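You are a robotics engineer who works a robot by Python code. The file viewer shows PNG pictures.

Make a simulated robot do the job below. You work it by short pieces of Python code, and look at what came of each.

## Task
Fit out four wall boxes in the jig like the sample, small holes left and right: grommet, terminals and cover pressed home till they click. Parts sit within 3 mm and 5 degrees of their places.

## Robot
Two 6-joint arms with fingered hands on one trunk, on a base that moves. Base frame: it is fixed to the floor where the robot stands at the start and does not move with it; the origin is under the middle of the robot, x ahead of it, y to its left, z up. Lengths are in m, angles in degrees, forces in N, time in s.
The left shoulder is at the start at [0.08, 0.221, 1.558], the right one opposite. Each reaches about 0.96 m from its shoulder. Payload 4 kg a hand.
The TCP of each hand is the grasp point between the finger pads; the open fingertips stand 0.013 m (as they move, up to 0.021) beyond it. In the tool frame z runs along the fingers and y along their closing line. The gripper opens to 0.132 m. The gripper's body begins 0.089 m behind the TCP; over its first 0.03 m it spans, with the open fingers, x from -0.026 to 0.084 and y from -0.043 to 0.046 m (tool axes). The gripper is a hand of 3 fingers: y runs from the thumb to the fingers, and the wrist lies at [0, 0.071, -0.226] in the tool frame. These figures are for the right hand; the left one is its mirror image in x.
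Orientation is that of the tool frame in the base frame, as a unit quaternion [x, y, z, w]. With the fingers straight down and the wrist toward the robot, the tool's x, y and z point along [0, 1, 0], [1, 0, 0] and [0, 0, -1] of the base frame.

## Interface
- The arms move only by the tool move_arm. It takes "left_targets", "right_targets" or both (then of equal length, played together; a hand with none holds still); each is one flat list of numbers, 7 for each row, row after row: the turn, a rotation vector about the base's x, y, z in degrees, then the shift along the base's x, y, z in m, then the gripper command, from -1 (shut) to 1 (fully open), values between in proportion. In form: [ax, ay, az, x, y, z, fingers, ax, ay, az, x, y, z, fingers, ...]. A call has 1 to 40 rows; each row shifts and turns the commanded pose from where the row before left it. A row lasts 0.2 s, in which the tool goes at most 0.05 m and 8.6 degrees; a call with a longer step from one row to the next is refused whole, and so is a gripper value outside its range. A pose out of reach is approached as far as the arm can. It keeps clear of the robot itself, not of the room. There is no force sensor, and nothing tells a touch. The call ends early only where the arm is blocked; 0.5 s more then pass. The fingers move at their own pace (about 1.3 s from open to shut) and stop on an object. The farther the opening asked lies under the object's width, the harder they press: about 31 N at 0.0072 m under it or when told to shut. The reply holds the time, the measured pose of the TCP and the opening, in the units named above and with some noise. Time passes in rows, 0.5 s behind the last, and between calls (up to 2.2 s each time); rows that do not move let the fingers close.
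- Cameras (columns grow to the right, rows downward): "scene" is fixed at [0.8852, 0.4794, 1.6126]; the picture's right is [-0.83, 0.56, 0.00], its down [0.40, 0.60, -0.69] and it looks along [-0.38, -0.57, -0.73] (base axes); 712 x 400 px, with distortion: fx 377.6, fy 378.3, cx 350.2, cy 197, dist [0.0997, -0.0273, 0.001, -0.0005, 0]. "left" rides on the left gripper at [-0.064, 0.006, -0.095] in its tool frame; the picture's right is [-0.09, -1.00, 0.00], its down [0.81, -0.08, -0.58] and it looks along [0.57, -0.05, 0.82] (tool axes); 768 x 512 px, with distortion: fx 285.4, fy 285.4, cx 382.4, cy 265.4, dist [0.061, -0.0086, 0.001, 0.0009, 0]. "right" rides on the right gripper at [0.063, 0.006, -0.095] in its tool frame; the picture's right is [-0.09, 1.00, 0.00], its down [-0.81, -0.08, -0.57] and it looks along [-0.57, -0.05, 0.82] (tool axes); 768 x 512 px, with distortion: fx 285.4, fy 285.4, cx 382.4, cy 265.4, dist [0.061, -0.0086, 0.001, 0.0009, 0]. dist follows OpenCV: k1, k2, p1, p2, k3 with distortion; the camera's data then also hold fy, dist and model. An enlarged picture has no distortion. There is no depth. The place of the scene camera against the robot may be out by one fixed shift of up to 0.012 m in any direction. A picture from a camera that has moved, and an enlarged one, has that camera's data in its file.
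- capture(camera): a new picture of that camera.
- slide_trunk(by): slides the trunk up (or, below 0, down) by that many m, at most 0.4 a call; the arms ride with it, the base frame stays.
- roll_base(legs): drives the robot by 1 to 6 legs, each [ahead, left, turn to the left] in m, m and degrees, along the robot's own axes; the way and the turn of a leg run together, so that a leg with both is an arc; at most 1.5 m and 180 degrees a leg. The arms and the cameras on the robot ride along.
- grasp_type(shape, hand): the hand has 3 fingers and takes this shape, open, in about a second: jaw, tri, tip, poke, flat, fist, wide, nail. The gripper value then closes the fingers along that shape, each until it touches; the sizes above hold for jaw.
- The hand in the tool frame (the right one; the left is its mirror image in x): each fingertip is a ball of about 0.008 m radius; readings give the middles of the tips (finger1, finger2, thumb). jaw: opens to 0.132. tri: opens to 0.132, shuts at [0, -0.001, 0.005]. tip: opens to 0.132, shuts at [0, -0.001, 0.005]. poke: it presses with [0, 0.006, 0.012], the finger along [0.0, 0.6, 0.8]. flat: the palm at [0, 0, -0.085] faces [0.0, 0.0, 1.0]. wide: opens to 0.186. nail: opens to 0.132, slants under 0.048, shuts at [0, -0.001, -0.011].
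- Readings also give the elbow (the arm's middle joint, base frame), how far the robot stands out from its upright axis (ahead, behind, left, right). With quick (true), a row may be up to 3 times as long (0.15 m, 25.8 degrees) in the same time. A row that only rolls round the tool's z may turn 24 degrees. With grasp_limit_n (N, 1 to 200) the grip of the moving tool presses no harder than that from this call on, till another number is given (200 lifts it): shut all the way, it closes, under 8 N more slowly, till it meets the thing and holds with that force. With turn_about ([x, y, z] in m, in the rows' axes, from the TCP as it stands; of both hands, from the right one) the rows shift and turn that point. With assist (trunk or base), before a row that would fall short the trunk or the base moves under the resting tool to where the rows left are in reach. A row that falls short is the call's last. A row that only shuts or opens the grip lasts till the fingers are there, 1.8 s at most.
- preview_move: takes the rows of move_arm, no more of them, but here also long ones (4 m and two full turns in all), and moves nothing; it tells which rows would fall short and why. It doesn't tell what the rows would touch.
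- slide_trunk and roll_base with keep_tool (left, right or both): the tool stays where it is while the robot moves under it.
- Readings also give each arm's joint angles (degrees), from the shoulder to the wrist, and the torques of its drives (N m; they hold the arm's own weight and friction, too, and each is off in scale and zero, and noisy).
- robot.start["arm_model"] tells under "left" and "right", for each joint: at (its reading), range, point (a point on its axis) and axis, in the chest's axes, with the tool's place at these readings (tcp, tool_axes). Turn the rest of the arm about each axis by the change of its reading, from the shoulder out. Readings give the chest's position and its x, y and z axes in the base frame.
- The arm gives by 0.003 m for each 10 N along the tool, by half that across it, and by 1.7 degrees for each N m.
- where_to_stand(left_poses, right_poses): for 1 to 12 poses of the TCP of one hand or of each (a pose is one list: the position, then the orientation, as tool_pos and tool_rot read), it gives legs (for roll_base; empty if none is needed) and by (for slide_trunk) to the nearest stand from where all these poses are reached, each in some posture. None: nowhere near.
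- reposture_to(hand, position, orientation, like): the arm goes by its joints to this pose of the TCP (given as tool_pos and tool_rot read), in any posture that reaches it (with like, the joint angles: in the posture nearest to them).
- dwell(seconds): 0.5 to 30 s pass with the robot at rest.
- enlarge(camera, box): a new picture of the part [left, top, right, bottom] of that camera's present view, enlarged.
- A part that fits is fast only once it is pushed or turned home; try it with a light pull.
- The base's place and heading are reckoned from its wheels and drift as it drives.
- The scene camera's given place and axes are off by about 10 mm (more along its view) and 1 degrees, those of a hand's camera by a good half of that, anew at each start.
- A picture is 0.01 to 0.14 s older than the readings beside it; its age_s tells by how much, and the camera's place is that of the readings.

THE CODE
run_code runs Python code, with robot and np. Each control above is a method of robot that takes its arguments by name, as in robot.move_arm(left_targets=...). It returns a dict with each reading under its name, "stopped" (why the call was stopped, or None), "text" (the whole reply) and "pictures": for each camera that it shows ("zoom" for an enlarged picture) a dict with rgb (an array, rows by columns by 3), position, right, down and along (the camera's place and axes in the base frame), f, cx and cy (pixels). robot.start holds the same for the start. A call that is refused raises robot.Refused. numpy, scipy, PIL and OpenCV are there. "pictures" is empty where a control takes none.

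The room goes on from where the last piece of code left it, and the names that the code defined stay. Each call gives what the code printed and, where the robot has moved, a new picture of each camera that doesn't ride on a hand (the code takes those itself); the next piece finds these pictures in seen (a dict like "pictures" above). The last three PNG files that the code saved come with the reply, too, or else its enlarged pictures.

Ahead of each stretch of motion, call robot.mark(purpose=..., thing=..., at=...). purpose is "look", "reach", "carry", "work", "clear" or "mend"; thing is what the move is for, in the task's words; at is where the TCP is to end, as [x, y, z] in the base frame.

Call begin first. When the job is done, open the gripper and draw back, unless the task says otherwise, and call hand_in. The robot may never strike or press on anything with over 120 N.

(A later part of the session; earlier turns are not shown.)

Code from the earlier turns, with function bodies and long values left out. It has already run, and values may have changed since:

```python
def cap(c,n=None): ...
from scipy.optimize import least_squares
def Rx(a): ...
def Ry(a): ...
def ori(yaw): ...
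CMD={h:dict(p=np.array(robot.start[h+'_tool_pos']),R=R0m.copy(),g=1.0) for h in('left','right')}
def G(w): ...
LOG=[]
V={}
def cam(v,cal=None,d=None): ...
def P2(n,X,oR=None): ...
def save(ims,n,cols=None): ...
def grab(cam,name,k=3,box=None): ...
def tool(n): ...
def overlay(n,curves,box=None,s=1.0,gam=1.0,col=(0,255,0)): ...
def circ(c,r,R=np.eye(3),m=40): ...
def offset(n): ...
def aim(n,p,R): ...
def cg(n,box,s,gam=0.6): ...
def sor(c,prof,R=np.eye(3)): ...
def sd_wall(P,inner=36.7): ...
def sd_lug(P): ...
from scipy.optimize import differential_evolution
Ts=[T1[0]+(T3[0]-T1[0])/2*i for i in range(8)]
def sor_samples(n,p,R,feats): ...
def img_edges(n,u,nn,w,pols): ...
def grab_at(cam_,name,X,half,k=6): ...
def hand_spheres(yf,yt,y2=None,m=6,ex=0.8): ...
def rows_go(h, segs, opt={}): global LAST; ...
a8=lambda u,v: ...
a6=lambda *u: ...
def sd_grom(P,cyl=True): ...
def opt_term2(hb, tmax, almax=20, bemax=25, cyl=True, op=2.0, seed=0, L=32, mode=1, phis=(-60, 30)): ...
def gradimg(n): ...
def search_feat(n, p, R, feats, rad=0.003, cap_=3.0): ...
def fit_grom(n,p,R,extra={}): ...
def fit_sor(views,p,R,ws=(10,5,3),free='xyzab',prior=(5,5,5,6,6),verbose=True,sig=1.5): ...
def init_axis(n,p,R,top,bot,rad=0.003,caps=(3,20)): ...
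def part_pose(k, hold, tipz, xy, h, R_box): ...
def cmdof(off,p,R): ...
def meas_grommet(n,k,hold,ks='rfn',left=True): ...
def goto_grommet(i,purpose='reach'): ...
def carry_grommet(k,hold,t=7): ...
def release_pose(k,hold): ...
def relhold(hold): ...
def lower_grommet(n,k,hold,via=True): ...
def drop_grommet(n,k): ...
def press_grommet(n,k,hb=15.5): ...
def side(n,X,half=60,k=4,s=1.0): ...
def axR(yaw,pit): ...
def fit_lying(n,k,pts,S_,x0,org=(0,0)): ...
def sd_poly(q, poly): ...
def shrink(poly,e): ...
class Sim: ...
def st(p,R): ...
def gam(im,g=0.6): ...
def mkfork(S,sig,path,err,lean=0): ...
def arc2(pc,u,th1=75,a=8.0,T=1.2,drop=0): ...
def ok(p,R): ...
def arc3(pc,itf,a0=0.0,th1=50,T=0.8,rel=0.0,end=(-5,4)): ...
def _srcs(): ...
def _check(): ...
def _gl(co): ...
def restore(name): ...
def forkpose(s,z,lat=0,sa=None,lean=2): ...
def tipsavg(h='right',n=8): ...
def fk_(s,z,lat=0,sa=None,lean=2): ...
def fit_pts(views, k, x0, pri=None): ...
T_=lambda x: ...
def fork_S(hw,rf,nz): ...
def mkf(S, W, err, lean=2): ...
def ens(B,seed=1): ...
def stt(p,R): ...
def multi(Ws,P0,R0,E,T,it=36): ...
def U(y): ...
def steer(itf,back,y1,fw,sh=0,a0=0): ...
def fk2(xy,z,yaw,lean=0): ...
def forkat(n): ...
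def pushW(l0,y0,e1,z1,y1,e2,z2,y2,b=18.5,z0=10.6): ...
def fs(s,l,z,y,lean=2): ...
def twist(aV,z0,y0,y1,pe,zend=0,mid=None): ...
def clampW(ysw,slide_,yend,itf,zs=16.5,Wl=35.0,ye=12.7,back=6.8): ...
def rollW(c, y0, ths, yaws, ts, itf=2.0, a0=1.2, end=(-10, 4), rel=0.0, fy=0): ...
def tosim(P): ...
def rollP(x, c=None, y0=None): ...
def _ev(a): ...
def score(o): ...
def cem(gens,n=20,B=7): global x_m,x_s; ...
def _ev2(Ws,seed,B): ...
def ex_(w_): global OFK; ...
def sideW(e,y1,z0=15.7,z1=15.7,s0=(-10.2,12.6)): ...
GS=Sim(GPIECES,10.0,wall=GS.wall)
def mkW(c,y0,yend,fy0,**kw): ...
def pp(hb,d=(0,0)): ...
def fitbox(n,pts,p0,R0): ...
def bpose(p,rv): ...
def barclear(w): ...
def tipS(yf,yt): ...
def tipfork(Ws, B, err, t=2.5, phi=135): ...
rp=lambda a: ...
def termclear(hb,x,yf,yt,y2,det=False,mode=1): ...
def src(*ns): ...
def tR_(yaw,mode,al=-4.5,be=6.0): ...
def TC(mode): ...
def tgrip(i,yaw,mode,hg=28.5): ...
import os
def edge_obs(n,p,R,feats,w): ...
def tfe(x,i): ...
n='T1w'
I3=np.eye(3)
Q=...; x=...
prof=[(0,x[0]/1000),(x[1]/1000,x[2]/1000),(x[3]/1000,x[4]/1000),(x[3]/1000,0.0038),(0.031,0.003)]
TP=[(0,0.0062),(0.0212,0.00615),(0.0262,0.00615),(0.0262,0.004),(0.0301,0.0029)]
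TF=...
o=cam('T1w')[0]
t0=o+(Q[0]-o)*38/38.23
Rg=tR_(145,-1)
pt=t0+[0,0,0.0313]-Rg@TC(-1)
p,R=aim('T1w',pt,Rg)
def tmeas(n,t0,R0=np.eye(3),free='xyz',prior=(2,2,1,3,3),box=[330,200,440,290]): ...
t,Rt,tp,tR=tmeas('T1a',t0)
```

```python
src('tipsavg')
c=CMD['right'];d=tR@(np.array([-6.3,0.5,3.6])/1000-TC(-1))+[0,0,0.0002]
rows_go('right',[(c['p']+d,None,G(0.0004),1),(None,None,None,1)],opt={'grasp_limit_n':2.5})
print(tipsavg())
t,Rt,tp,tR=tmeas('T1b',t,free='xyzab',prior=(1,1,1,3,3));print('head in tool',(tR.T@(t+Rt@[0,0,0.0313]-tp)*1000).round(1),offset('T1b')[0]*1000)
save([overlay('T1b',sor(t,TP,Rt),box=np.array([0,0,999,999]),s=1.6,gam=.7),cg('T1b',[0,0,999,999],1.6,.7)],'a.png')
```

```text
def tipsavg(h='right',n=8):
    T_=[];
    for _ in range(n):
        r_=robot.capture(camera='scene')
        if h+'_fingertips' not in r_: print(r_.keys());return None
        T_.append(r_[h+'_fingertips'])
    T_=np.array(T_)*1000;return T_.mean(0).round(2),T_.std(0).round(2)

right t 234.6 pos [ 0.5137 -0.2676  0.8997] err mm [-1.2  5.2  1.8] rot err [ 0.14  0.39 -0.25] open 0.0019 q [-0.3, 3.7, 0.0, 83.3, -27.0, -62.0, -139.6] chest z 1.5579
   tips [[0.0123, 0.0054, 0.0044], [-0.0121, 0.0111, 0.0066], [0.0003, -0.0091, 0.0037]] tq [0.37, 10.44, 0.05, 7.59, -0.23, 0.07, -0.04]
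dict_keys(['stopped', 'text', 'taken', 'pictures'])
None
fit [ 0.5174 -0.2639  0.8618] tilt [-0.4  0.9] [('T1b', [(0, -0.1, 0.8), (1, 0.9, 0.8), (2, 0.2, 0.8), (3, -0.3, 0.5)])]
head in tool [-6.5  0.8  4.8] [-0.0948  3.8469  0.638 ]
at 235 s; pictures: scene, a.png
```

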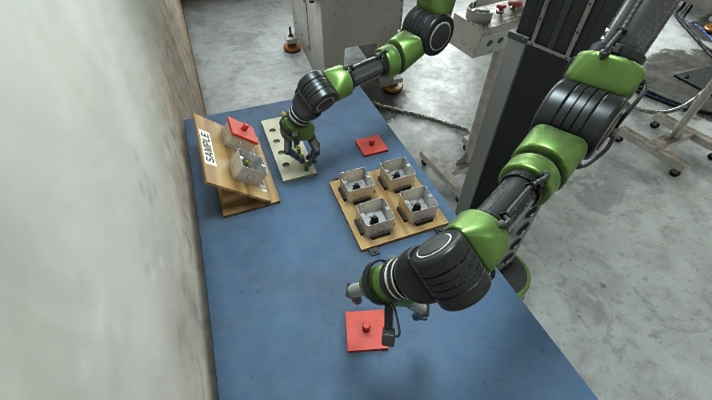

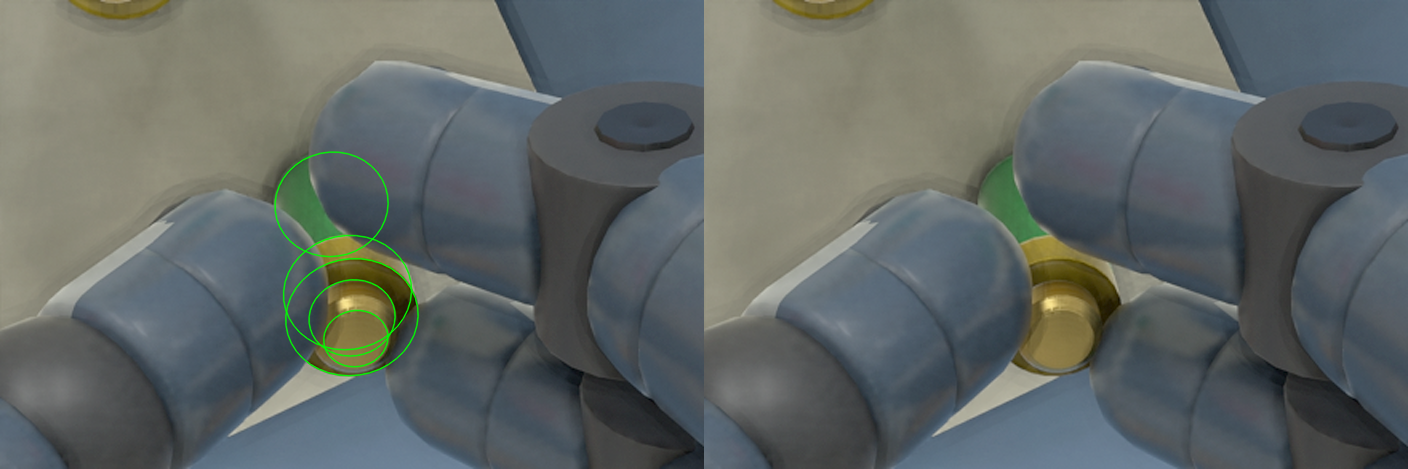

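```python
c=CMD['right'];robot.mark(purpose='carry',thing='terminal',at=(c['p']+[0,0,0.012]).tolist())
rows_go('right',[(c['p']+[0,0,0.004],None,None,2),(c['p']+[0,0,0.012],None,None,2)])
cap('right');grab('right','T1c',3,[330,200,440,290])
save([cg('T1b',[0,0,999,999],1.6,.7),cg('T1c',[0,0,999,999],1.6,.7)],'a.png')
save(side('T1cL',t0+[0,0,0.02],30,4,2.0),'b.png')
```

```text
right t 235.9 pos [ 0.5141 -0.2667  0.9113] err mm [-0.8  6.1  1.4] rot err [ 0.1   0.24 -0.14] open 0.0007 q [-0.4, 3.5, 0.0, 85.5, -26.6, -63.8, -140.6] chest z 1.5579
   tips [[0.0119, 0.0061, 0.0035], [-0.0119, 0.007, 0.0059], [-0.0001, -0.0072, 0.0034]] tq [0.52, 10.97, -0.24, 7.59, -0.28, 0.07, -0.03]
at 236 s; pictures: scene, a.png, b.png
```

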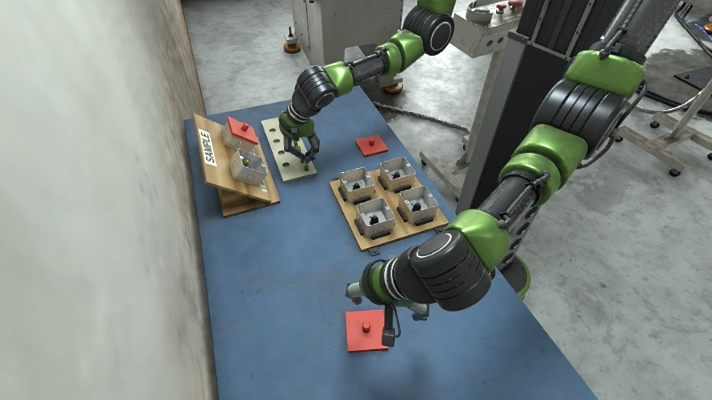

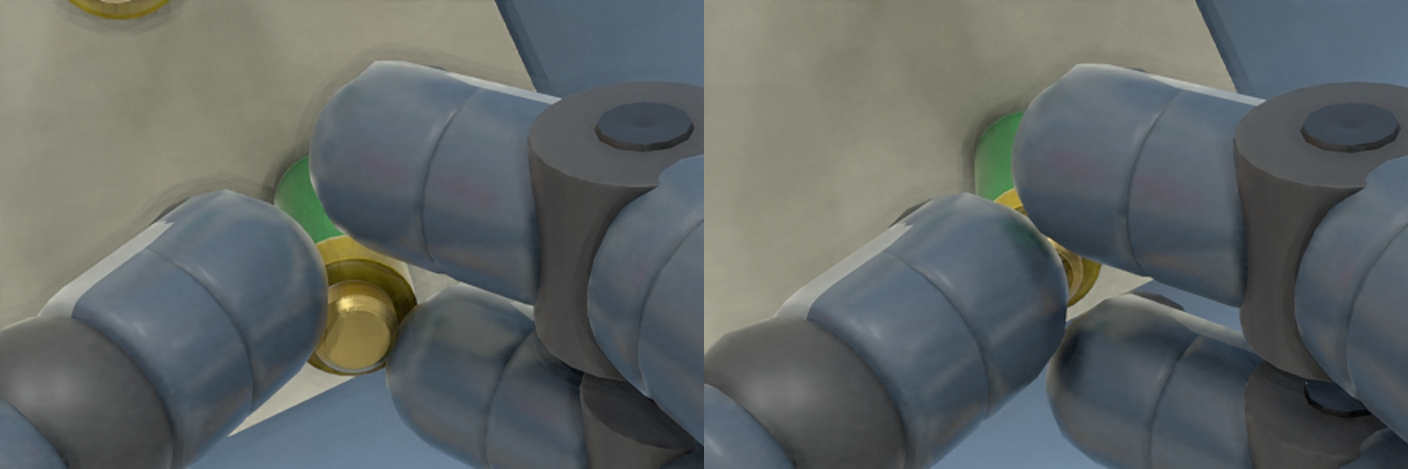

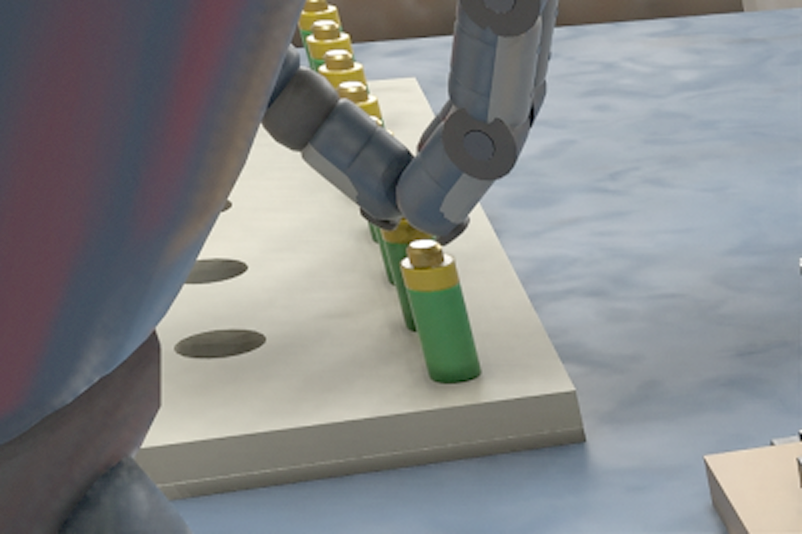

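```python
def termS(mode,yfree=9.3,yf=12.2,yt=10.9,zf=0.6,zt=-0.3):
    S,lb=hand_spheres(yf if mode>0 else yfree,yt,yfree if mode>0 else yf,m=10,ex=0.7);lb=np.array(lb);g_='f' if mode>0 else 'g'
    S[np.char.startswith(lb,g_),2]+=zf;S[np.char.startswith(lb,'t'),2]+=zt
    F=np.array([12.1*mode,yf,5+zf]);T=np.array([0,-yt,4+zt]);return S,lb,F,T
def tclr(x,h0,mode=-1,hg=27.5,det=False,yfree=9.3):
    # h0: height of the body's bottom over the visible floor; x: yaw, al, be, lean of the terminal toward the middle, lean along the wall
    S,lb,F,T=termS(mode,yfree);R=ori(x[0])@Rx(x[1])@Ry(x[2]);c=T+(F-T)*13.4/26.1;hF,hT=(R@(F-c))[2],(R@(T-c))[2];hc=hg-max(hF,hT)
    Rt=Rx(x[3]*-mode)@Ry(x[4]) if len(x)>3 else np.eye(3)
    P=np.array([0,-25*mode,h0-7])+(np.array([0,0,hc+7])+(S[:,:3]-c)@R.T)@Rt.T;dw=sd_wall(P)-S[:,3]-1.4;dg=sd_grom(P,False)-S[:,3];dl=sd_lug(P)-S[:,3]
    if det: return round(hc,1),{str(l):[round(float(d[lb==l].min()),1) for d in(dw,dg,dl)] for l in('f0','f1','g0','g1','t0','t1','gn','fn') if min(d[lb==l].min() for d in(dw,dg,dl))<1.2}
    return min(dw.min(),dg.min(),dl.min())
for yfr in(9.3,6.5):
  for h0 in(11,9,7,5):
    for lm in(0.01,6):
        r=differential_evolution(lambda x:-tclr(x,h0,yfree=yfr),[(170,215),(-15,15),(-18,18),(-lm,lm),(-lm,lm)],seed=0,popsize=10,maxiter=50,polish=False)
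        print(yfr,h0,round(-r.fun,1),r.x.round(0),tclr(r.x,h0,det=True,yfree=yfr))
```

```text
9.3 11 0.0 [197.  -6.   2.   0.  -0.] (np.float64(27.5), {'g0': [0.0, 18.6, 11.9], 't0': [0.8, 14.4, 13.2], 't1': [0.0, 30.9, 13.3], 'fn': [26.7, 0.0, 29.0]})
9.3 11 0.9 [196.  -8.   7.   3.  -1.] (np.float64(27.5), {'g1': [0.9, 30.1, 10.1], 't1': [0.9, 29.9, 12.4], 'fn': [28.6, 0.9, 28.0]})
9.3 9 -0.7 [193.  -5.   8.   0.  -0.] (np.float64(26.7), {'g0': [-0.7, 17.6, 14.2], 'g1': [-0.2, 29.9, 13.4], 't0': [0.1, 12.9, 13.1], 't1': [-0.7, 29.4, 13.1], 'fn': [27.2, -0.7, 29.2]})
9.3 9 -0.1 [188.  -7.   4.   3.  -1.] (np.float64(27.5), {'f0': [7.3, 0.7, 0.7], 'f1': [6.1, 18.6, -0.1], 'g0': [-0.1, 17.9, 13.2], 'g1': [-0.1, 30.4, 12.4], 't1': [-0.1, 26.0, 7.5], 'fn': [26.3, -0.1, 28.1]})
9.3 7 -1.6 [188.  -4.   5.   0.  -0.] (np.float64(26.7), {'f0': [7.9, -0.6, 1.1], 'f1': [6.1, 17.1, -0.1], 'g0': [-1.6, 17.4, 15.5], 'g1': [-1.6, 29.6, 14.7], 't1': [-1.6, 26.8, 10.3], 'fn': [26.3, -1.6, 30.3]})
9.3 7 -1.1 [187.  -6.   4.   2.  -2.] (np.float64(27.5), {'f0': [6.5, -0.5, -0.2], 'f1': [4.9, 17.7, -1.1], 'g0': [-1.1, 17.8, 14.5], 'g1': [-1.1, 30.2, 13.7], 't1': [-1.1, 25.0, 8.0], 'fn': [25.9, -0.3, 29.2]})
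9.3 5 -2.4 [187.  -3.   6.   0.   0.] (np.float64(26.5), {'f0': [7.2, -2.3, 0.5], 'f1': [4.3, 15.6, -1.7], 'g0': [-1.9, 16.4, 16.3], 'g1': [-2.4, 28.8, 15.4], 't1': [-2.4, 25.4, 10.0], 'fn': [26.3, -2.4, 31.8]})
9.3 5 -2.0 [188.  -6.   3.  -0.  -2.] (np.float64(27.4), {'f0': [6.7, -1.8, -0.1], 'f1': [4.2, 16.1, -2.0], 'g0': [-1.9, 17.5, 15.3], 'g1': [-2.0, 29.6, 14.5], 't1': [-2.0, 24.8, 9.6], 'fn': [25.8, -1.3, 31.0]})
6.5 11 -0.0 [196.  -6.   3.   0.   0.] (np.float64(27.5), {'g0': [-0.0, 18.7, 12.2], 't0': [0.8, 14.4, 13.2], 't1': [-0.0, 30.9, 13.3], 'fn': [26.0, -0.0, 31.3]})
6.5 11 0.9 [196.  -9.   8.   3.  -1.] (np.float64(27.5), {'g1': [0.9, 30.3, 10.3], 't1': [0.9, 29.8, 12.5], 'fn': [28.0, 0.9, 30.1]})
6.5 9 -0.7 [192.  -5.   9.   0.  -0.] (np.float64(26.7), {'g0': [-0.7, 17.6, 14.5], 'g1': [-0.5, 30.1, 13.7], 't0': [0.1, 12.9, 13.1], 't1': [-0.7, 29.4, 13.1], 'fn': [26.6, -0.7, 31.4]})
6.5 9 -0.3 [193.  -8.   8.   1.  -2.] (np.float64(27.4), {'g0': [-0.1, 18.0, 13.5], 'g1': [-0.3, 30.7, 12.7], 't0': [0.5, 12.3, 13.0], 't1': [-0.3, 28.9, 12.8], 'fn': [27.0, -0.3, 30.2]})
6.5 7 -2.0 [191.  -5.  12.   0.  -0.] (np.float64(26.3), {'f0': [12.2, 0.4, 5.5], 'g0': [-0.9, 16.5, 15.6], 'g1': [-2.0, 29.4, 14.8], 't0': [-0.6, 11.8, 13.6], 't1': [-2.0, 28.4, 13.3], 'fn': [26.9, -2.0, 32.2]})
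6.5 7 -1.0 [181.  -9.   8.   5.  -3.] (np.float64(27.5), {'f0': [7.4, -1.0, 0.7], 'f1': [5.6, 16.9, -0.6], 'g0': [-0.2, 17.0, 14.8], 'g1': [-1.0, 30.6, 14.0], 't1': [-1.0, 22.0, 3.9], 'fn': [26.3, -0.2, 29.3]})
6.5 5 -3.1 [184.  -4.   2.   0.   0.] (np.float64(27.2), {'f0': [9.6, -3.1, 3.0], 'f1': [6.3, 13.8, 0.4], 'g0': [-2.7, 17.6, 17.1], 'g1': [-3.1, 29.8, 16.2], 't1': [-3.1, 24.0, 7.3], 'fn': [25.1, -3.1, 33.0]})
6.5 5 -2.1 [185.  -8.   6.   2.  -3.] (np.float64(27.5), {'f0': [8.5, -2.1, 1.7], 'f1': [5.8, 15.3, -0.2], 'g0': [-1.3, 17.2, 15.9], 'g1': [-2.1, 30.3, 15.1], 't1': [-2.1, 23.3, 7.8], 'fn': [26.7, -2.0, 31.2]})
at 236 s; pictures: none, as the robot has not moved
```

```python
def ballfit(n,c0,r,arc,w=6,fixr=False,pol=None):
    # silhouette of a ball, given in the tool frame (mm); only the direction and the apparent size are fitted
    tp,tR=tool(n);o=cam(n)[0];X=tp+tR@np.array(c0)/1000;u=P2(n,X);D=np.linalg.norm(X-o);rp_=V[n]['f']*r/1000/D
    d=(X-o)/D;e1=np.cross(cam(n)[1][:,1],d);e1/=np.linalg.norm(e1);e2=np.cross(d,e1);a=np.radians(np.linspace(*arc,30));N=np.cos(a)[:,None]*e1+np.sin(a)[:,None]*e2;x=np.array([0,0,r],float)
    pts=lambda x:P2(n,X+(x[0]*e1+x[1]*e2+x[2]*N)/1000)
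    for ww in(w*2,w,3):
        U_=pts(x);nn=pts(x+[0,0,.1])-U_;nn/=np.linalg.norm(nn,axis=1)[:,None];dd,s_=img_edges(n,U_,nn,ww,[pol]*30);E=U_+nn*dd[:,None]
        so=least_squares(lambda y:np.r_[((pts(y)-E)*nn).sum(1),(y[2]-r)*(30 if fixr else 0.3)],x,loss='cauchy');x=so.x
    Xn=X+(x[0]*e1+x[1]*e2)/1000;return (tR.T@(Xn-tp)*1000).round(1),round(x[2],2),round(float(np.median(abs(so.fun))),2),X+(x[0]*e1+x[1]*e2+x[2]*np.c_[np.cos(np.linspace(0,6.3,50)),np.sin(np.linspace(0,6.3,50))]@np.array([e1,e2]))/1000
ims=[]
for n,tips in(('T1b',[[12.1,5.4,4.4],[-12.1,11.1,6.0],[0,-9.1,3.7]]),('T1c',[[12.1,6.1,4.4],[-12.1,7,5.5],[0,-7.2,3.7]])):
    C=[]
    for c0,r,arc in zip(tips,(8,8,8.5),((120,230),(130,250),(-70,40))):
        b=ballfit(n,c0,r,arc);print(n,b[:3]);C.append(b[3])
    ims.append(overlay(n,C+(sor(t,TP[2:],Rt) if n=='T1b' else []),box=np.array([80,20,380,290]),s=3,gam=.6))
save(ims,'a.png')
```

```text
T1b (array([11.9,  5.7,  4.3]), np.float64(7.0), 0.31)
T1b (array([-11.4,  10. ,   6.6]), np.float64(7.14), 0.66)
T1b (array([ 0.5, -9.9,  3.9]), np.float64(8.97), 0.28)
T1c (array([11.7,  6.2,  4.2]), np.float64(7.59), 0.23)
T1c (array([-12. ,   7. ,   5.6]), np.float64(8.02), 0.54)
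T1c (array([-0.1, -6.6,  3.8]), np.float64(8.76), 0.3)
at 236 s; pictures: a.png
```

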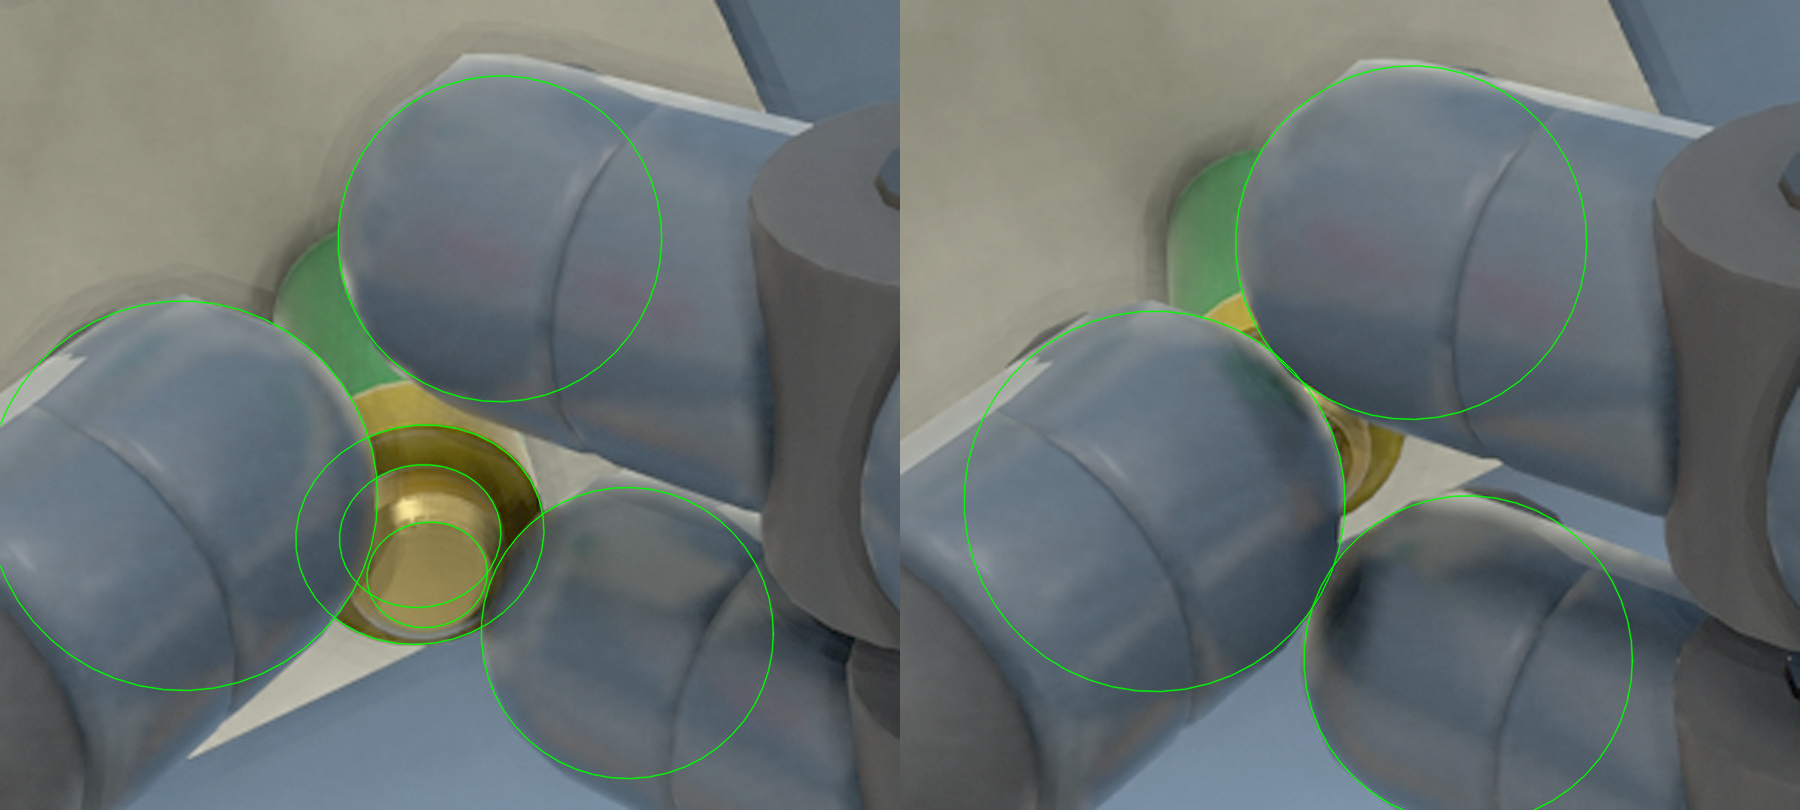

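```python
def sclr(x,h0,mode=-1,hg=32.2,det=False,op=1.0):
    out=[];R=ori(x[0])@Rx(x[1])@Ry(x[2]);S,lb,F,T=termS(mode,6.5,9.9,9.0,0.8,-0.3);c=T+(F-T)*0.515;hF,hT=(R@(F-c))[2],(R@(T-c))[2]
    S=np.vstack([S,termS(mode,9.9+op,9.9+op,9.0+op,0.3,-0.3)[0]]);lb=np.r_[lb,lb]
    P=np.array([0,-25*mode,h0+hg])+(S[:,:3]-c)@R.T;dw=sd_wall(P)-S[:,3]-1.4;dg=sd_grom(P,False)-S[:,3];dl=sd_lug(P)-S[:,3]
    if det: return round(hF-hT,1),{str(l):[round(float(d[lb==l].min()),1) for d in(dw,dg,dl)] for l in('f0','f1','g0','g1','t0','t1','gn','fn') if min(d[lb==l].min() for d in(dw,dg,dl))<1.2}
    return min(dw.min(),dg.min(),dl.min())-3*max(0,abs(hF-hT)-0.5)
for h0 in(8,6,5,4,3):
    r=differential_evolution(lambda x:-sclr(x,h0),[(170,215),(-15,15),(-18,18)],seed=0,popsize=12,maxiter=60,polish=False)
    print(h0,round(-r.fun,1),r.x.round(0),sclr(r.x,h0,det=True))
```

```text
8 0.3 [202.  -4.  -1.] (np.float64(-0.5), {'g0': [0.3, 18.4, 10.1], 't0': [0.5, 14.8, 14.4], 't1': [0.3, 31.6, 14.8], 'fn': [25.6, 0.3, 28.3]})
6 -0.3 [198.  -6.   2.] (np.float64(-0.5), {'g0': [-0.3, 18.0, 12.1], 't0': [0.5, 13.3, 13.6], 't1': [-0.3, 29.9, 13.5], 'fn': [26.1, -0.3, 27.8]})
5 -0.6 [196.  -7.   4.] (np.float64(-0.5), {'g0': [-0.6, 17.8, 13.0], 't0': [0.2, 12.6, 13.4], 't1': [-0.6, 29.1, 13.1], 'fn': [26.3, -0.6, 27.6]})
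4 -1.4 [196.  -8.   4.] (np.float64(-0.5), {'g0': [-0.5, 17.3, 12.8], 't0': [-0.4, 12.2, 13.7], 't1': [-1.4, 28.7, 13.3], 'fn': [26.4, -1.4, 28.2]})
3 -2.2 [187.  -7.   4.] (np.float64(-0.5), {'f0': [6.9, 0.3, 0.5], 'f1': [6.1, 16.7, -0.3], 'g0': [-2.2, 18.0, 16.4], 'g1': [-2.1, 29.4, 15.6], 't1': [-2.2, 25.8, 9.3], 'fn': [25.0, -2.1, 27.1]})
at 236 s; pictures: none, as the robot has not moved
```

```python
def tR_(yaw,mode,al=-6.8,be=1.5): return ori(yaw)@Rx(al)@Ry(-be*mode)
def TC(mode): return np.array([6.2*mode,0.7,4.8])/1000
HG=0.0322
cap('right');grab('right','T1c',3,[330,200,440,290])
off=(np.array([-0.0003,0.0042,0.0010]),offset('T1b')[1]);t=np.array([0.5173,-0.2640,0.8620])
Rg=tR_(145,-1);p,R=cmdof(off,t+[0,0,HG]-Rg@TC(-1),Rg);c=CMD['right'];print((p-c['p'])*1000)
robot.mark(purpose='mend',thing='terminal',at=p.tolist())
rows_go('right',[(c['p']+(p-c['p'])*[1,1,0.1],R,G(0.013),2),(p,R,None,2)],opt={'grasp_limit_n':200})
t,Rt,tp,tR=tmeas('T1d',t);print('head in tool',(tR.T@(t+[0,0,HG]-tp)*1000).round(1),offset('T1d')[0]*1000)
im=side('T1dL',t+[0,0,0.025],20,4,2.0)
save([overlay('T1d',sor(t,TP,Rt),box=np.array([0,0,999,999]),s=1.6,gam=.7),im],'a.png')
```

```text
[  0.2277  -1.1272 -11.8443]
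right t 237.1 pos [ 0.5157 -0.2706  0.9011] err mm [0.5 3.3 3.1] rot err [0.04 0.08 0.21] open 0.0118 q [2.6, 3.1, 0.0, 84.5, -20.9, -60.5, -142.8] chest z 1.5579
   tips [[0.0121, 0.0144, 0.0054], [-0.012, 0.015, 0.0063], [0.0004, -0.0162, 0.0042]] tq [0.48, 9.96, -0.15, 7.83, -0.33, 0.25, 0.07]
fit [ 0.5179 -0.2648  0.8626] tilt [0. 0.] [('T1d', [(0, -0.0, 0.2), (1, -0.0, 0.1), (2, -0.1, 0.6), (3, -0.2, 0.3)])]
head in tool [-6.8  1.4  5.3] [0.6499 2.5266 1.9982]
at 237 s; pictures: scene, a.png
```

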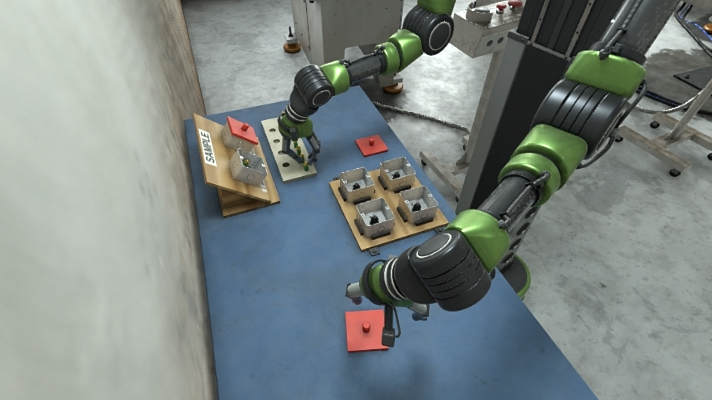

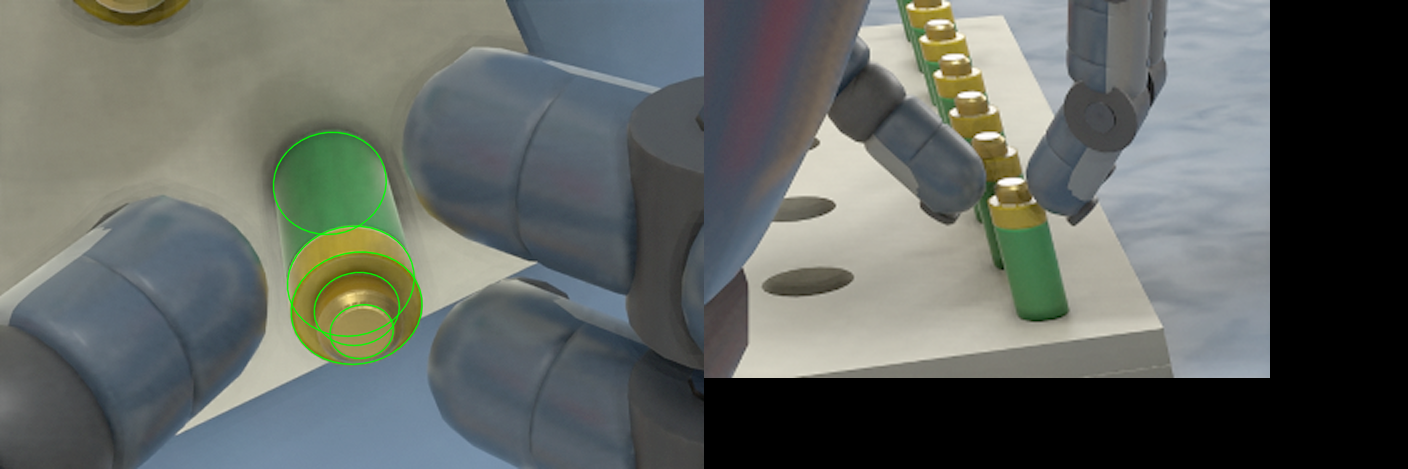

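```python
n='T1dL';tL,_=search_feat(n,t,I3,[('arc',0,0.00628,-70,70),('arc',0.0212,0.00615,-70,70),('arc',0.0262,0.00615,-70,70),('line',0,0.026,0.00615,1),('line',0,0.026,0.00615,-1)],0.006,8)
du=P2(n,tL)-P2(n,t);print(du);V[n]['cx']+=du[0];V[n]['cy']+=du[1]
tips=np.array([[12.1,14.5,5.2],[-12.1,14.9,6.0],[0.2,-15.9,4.0]]);C=[]
o=cam(n)[0]
for c0,r in zip(tips,(8,8,8.7)):
    X=tp+tR@c0/1000;d=(X-o)/np.linalg.norm(X-o);e1=np.cross([0,0,1],d);e1/=np.linalg.norm(e1);C.append(circ(X,r/1000,np.c_[e1,np.cross(d,e1),d]));print('height',round((X-t)[2]*1000,1))
a=overlay(n,C[1:]+sor(t,TP),s=6,gam=.7)[::-1,::-1];save(np.ascontiguousarray(a),'a.png')
```

```text
[-2. -3.]
height 34.3
height 32.9
height 31.7
at 237 s; pictures: a.png
```

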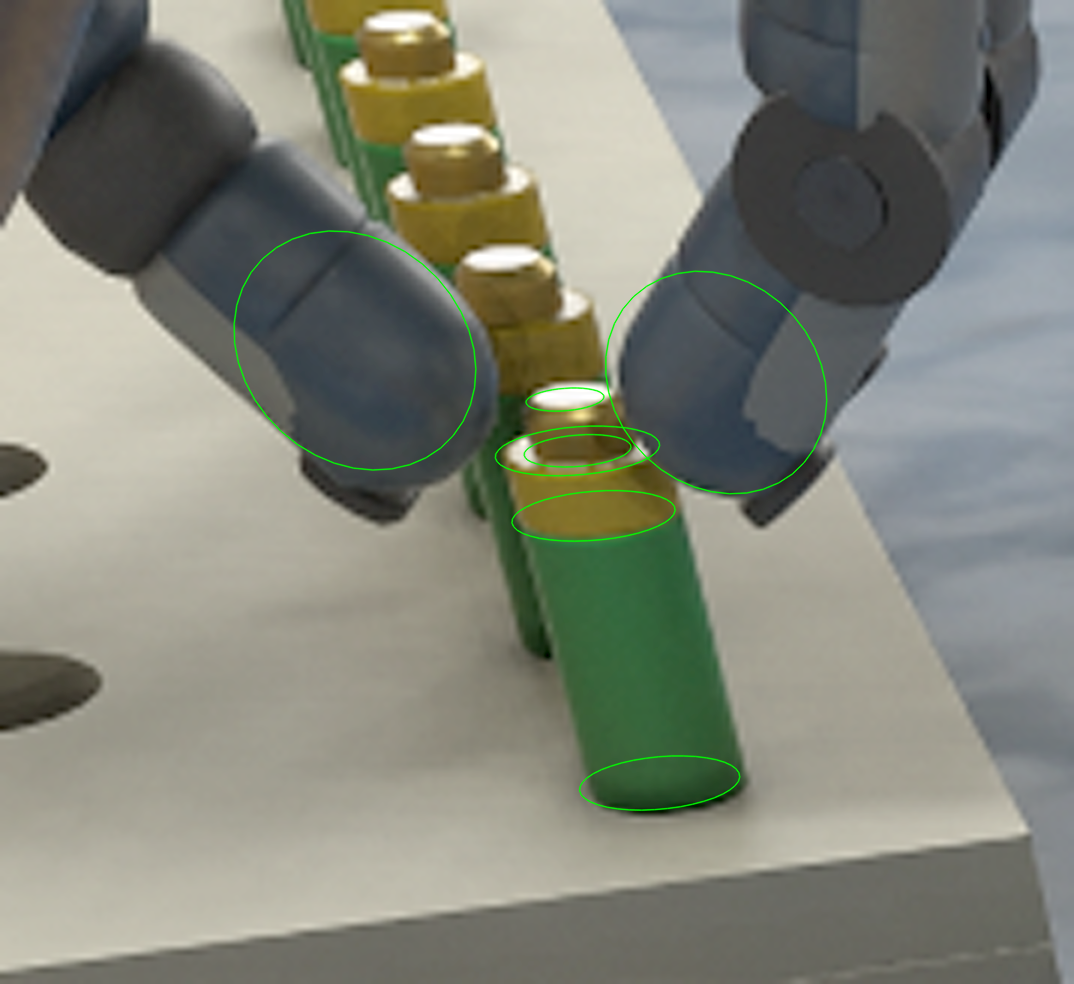

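```python
c=CMD['right'];d=tR@(np.array([-6.8,1.4,5.3])/1000-TC(-1));print(d*1000)
rows_go('right',[(c['p']+d,None,G(0.0004),1),(None,None,None,1)],opt={'grasp_limit_n':2.0})
t,Rt,tp,tR=tmeas('T1e',t,free='xyzab',prior=(1,1,1,3,3));print('head in tool',(tR.T@(t+Rt@[0,0,HG]-tp)*1000).round(1),offset('T1e')[0]*1000)
im=side('T1eL',t+[0,0,0.025],12,4,3.2)
save([cg('T1e',[80,20,380,290],2.6,.7),im],'a.png')
```

```text
[-0.2884  0.9107 -0.433 ]
right t 238.1 pos [ 0.5145 -0.2686  0.898 ] err mm [-0.4  4.4  0.4] rot err [0.04 0.08 0.16] open 0.0028 q [2.5, 3.1, 0.0, 84.4, -21.0, -60.4, -142.6] chest z 1.5579
   tips [[0.0123, 0.0067, 0.0047], [-0.012, 0.0095, 0.0061], [0.0001, -0.0113, 0.0038]] tq [0.23, 10.23, -0.02, 7.3, -0.18, 0.25, 0.1]
fit [ 0.5186 -0.2639  0.8617] tilt [ 2.3 -0.5] [('T1e', [(0, 0.1, 0.2), (1, 0.4, 0.8), (2, 0.6, 1.1), (3, 0.1, 1.2)])]
head in tool [-6.9 -0.7  4.1] [0.9966 3.3583 0.5907]
at 238 s; pictures: scene, a.png
```

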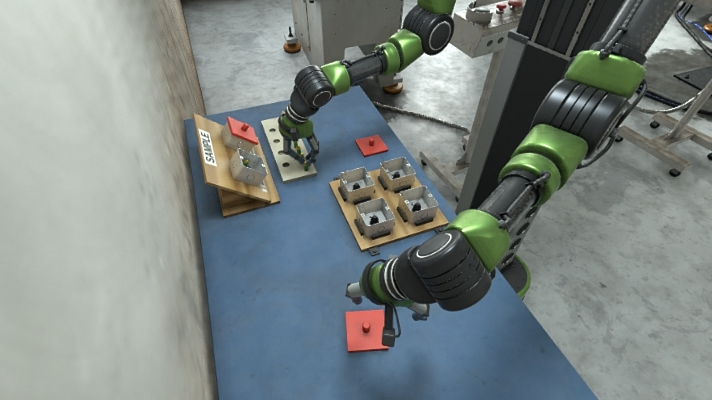

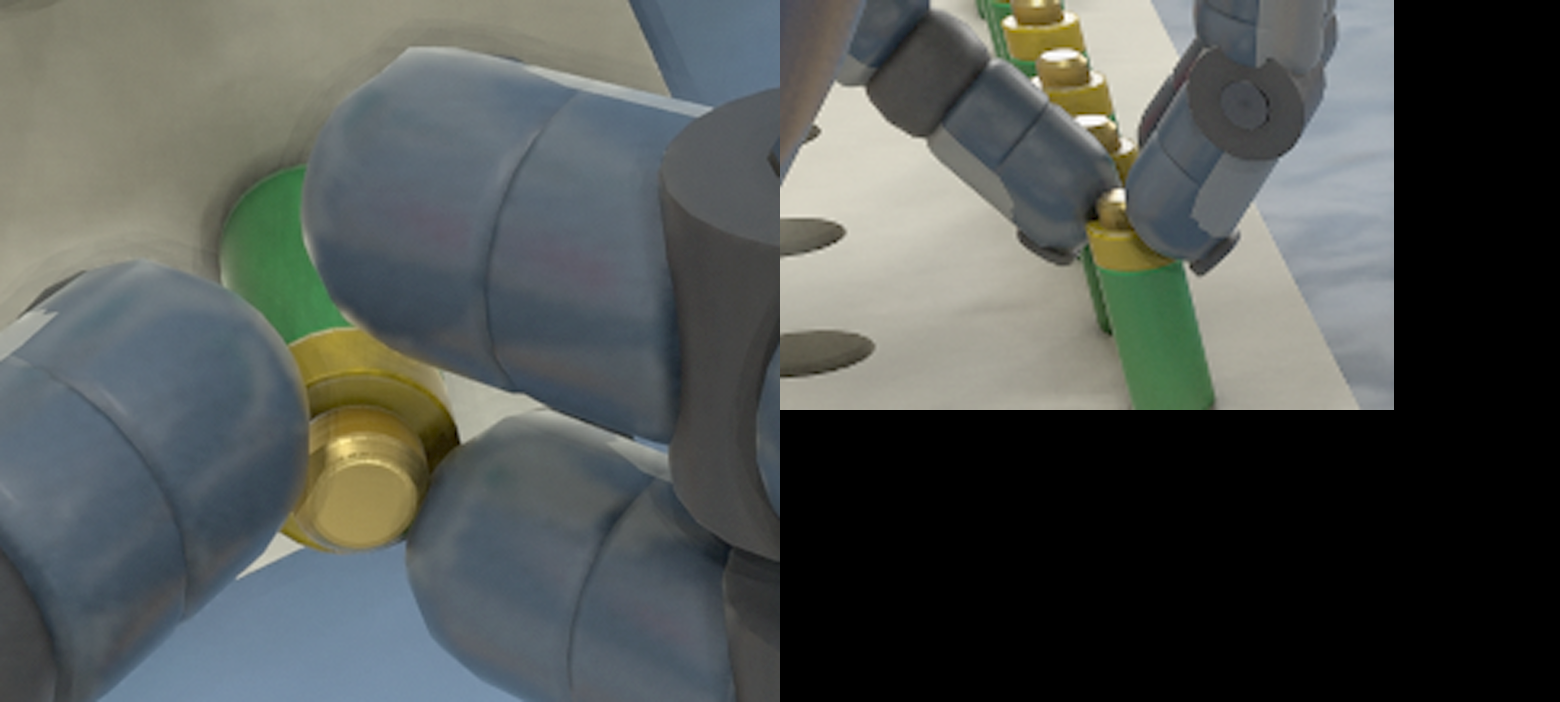

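```python
c=CMD['right'];robot.mark(purpose='carry',thing='terminal',at=(c['p']+[0,0,0.012]).tolist())
rows_go('right',[(c['p']+[0,0,0.004],None,None,2),(c['p']+[0,0,0.012],None,None,2)])
cap('right');grab('right','T1f',3,[330,200,440,290])
im=side('T1fL',t+[0,0,0.02],18,4,2.4)
save([cg('T1f',[80,20,380,290],2.,.7),im],'a.png')
```

```text
right t 239.5 pos [ 0.5134 -0.2686  0.91  ] err mm [-1.5  4.4  0.4] rot err [0.04 0.08 0.16] open 0.0 q [2.4, 2.8, 0.0, 86.6, -20.7, -62.1, -143.2] chest z 1.5579
   tips [[0.0118, 0.0058, 0.0066], [-0.0121, 0.0041, 0.0067], [0.0003, -0.0056, 0.0044]] tq [0.56, 10.79, -0.32, 8.07, -0.23, 0.13, 0.0]
at 240 s; pictures: scene, a.png
```

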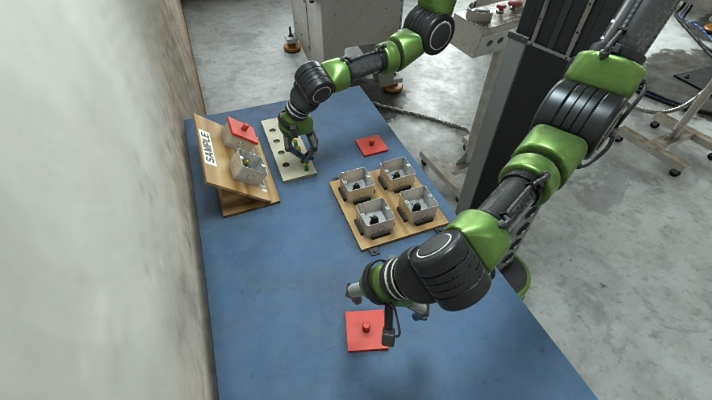

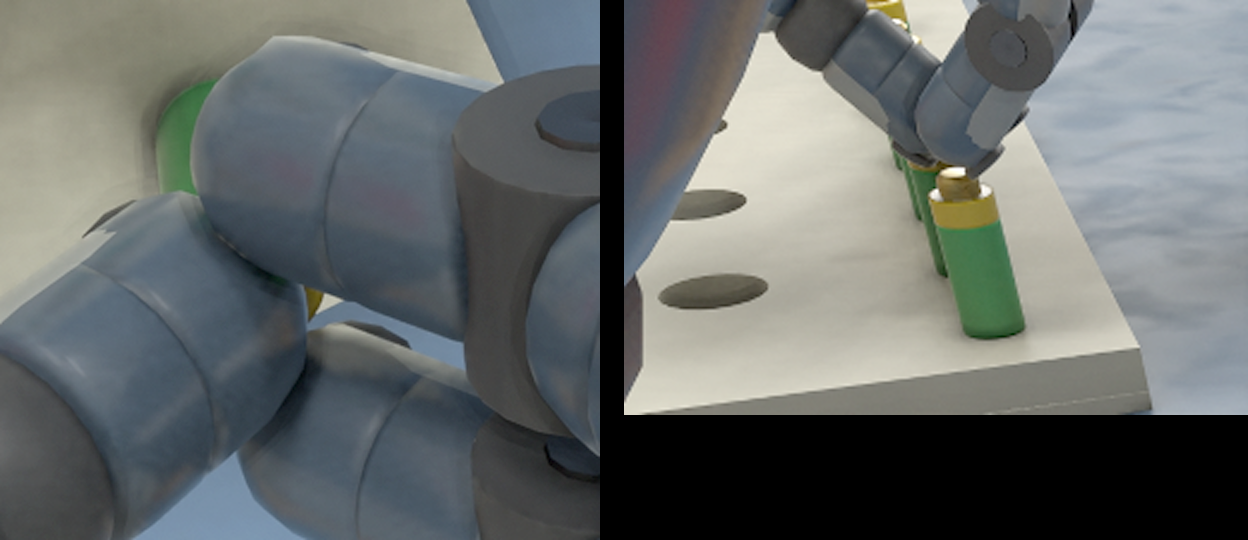

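```python
tp,tR=tool('T1f');X=tp+tR@[0,0,0.008]
im=side('N1L',X,9,6,5.0)
grab_at('scene','N1S',X,10,6)
save([im,cg('N1S',[0,0,999,999],4,.7)],'a.png');print(V['N1L']['rgb'].shape,V['N1S']['rgb'].shape,V['N1L']['f'],V['N1S']['f'])
for l in LOG:
    if l.get('right_shape') in('flat','fist','poke','nail','tri'): print(l['clock'],l['right_shape'],l['right_opening'],(np.array(l['right_fingertips'])*1000).round(1).tolist())
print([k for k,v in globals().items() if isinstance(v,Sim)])
```

```text
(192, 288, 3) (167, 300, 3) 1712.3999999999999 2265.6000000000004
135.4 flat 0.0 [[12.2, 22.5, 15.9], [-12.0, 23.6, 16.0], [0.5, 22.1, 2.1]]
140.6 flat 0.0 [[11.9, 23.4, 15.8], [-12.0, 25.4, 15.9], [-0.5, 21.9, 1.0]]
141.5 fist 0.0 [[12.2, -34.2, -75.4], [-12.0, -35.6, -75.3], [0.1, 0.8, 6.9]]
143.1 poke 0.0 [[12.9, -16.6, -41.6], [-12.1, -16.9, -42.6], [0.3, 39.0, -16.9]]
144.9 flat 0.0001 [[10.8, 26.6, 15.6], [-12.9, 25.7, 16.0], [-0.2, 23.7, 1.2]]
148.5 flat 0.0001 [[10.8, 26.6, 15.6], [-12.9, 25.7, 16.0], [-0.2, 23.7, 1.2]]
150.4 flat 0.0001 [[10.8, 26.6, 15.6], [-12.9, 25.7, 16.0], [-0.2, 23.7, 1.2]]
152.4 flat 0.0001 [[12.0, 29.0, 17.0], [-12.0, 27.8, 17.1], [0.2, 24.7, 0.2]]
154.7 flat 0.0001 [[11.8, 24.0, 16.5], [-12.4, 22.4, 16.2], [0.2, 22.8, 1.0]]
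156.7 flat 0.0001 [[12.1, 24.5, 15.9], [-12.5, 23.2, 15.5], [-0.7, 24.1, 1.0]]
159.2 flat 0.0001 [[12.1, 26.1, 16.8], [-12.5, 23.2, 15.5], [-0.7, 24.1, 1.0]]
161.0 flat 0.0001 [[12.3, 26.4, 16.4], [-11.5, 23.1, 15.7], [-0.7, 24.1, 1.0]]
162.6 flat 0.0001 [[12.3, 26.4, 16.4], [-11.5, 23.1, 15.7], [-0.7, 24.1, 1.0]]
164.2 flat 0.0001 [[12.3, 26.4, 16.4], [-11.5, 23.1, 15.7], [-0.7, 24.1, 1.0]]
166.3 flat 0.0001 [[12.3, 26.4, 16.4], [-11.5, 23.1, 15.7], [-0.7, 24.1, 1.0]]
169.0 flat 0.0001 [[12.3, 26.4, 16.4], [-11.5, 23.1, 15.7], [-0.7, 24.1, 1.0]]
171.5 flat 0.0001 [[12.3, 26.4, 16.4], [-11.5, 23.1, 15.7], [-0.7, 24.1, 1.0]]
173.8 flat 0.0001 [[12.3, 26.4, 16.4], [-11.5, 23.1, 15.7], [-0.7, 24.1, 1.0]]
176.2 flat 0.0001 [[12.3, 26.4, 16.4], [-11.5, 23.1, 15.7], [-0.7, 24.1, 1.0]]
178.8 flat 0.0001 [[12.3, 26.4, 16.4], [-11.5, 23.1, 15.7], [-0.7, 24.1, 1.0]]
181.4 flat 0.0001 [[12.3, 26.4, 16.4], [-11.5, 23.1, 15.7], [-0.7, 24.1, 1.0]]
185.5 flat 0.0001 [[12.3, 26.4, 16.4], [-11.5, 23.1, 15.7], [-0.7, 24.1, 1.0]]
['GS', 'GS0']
at 242 s; pictures: none, as the robot has not moved
```

```python
save(im,'a.png');save(cg('N1S',[0,0,999,999],4,.7),'b.png');print(GS.P,GS.hole,GS.e,GS.wall)
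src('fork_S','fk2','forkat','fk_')
```

```text
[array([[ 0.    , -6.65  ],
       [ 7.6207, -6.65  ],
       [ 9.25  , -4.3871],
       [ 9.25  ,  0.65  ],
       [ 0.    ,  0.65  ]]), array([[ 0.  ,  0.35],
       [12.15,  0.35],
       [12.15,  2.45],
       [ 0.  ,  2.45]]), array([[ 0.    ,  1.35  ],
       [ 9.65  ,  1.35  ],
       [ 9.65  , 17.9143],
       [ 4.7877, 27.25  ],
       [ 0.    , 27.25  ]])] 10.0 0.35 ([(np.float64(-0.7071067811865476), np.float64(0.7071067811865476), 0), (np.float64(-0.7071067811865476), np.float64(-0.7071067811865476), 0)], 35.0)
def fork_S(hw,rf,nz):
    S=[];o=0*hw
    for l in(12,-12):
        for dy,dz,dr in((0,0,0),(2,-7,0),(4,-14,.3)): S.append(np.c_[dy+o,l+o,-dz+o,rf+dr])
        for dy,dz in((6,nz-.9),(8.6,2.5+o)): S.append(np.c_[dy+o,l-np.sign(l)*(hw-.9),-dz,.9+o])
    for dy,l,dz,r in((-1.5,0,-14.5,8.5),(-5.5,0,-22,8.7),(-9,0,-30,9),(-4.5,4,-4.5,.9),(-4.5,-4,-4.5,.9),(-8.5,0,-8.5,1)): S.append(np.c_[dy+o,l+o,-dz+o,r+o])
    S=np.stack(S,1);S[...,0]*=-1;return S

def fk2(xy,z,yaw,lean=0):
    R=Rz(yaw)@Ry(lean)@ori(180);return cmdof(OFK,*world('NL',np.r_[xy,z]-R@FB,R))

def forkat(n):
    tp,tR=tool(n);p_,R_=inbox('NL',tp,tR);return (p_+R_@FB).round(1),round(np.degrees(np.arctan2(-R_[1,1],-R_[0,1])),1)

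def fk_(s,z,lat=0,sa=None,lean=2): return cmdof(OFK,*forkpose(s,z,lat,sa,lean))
at 242 s; pictures: a.png, b.png
```

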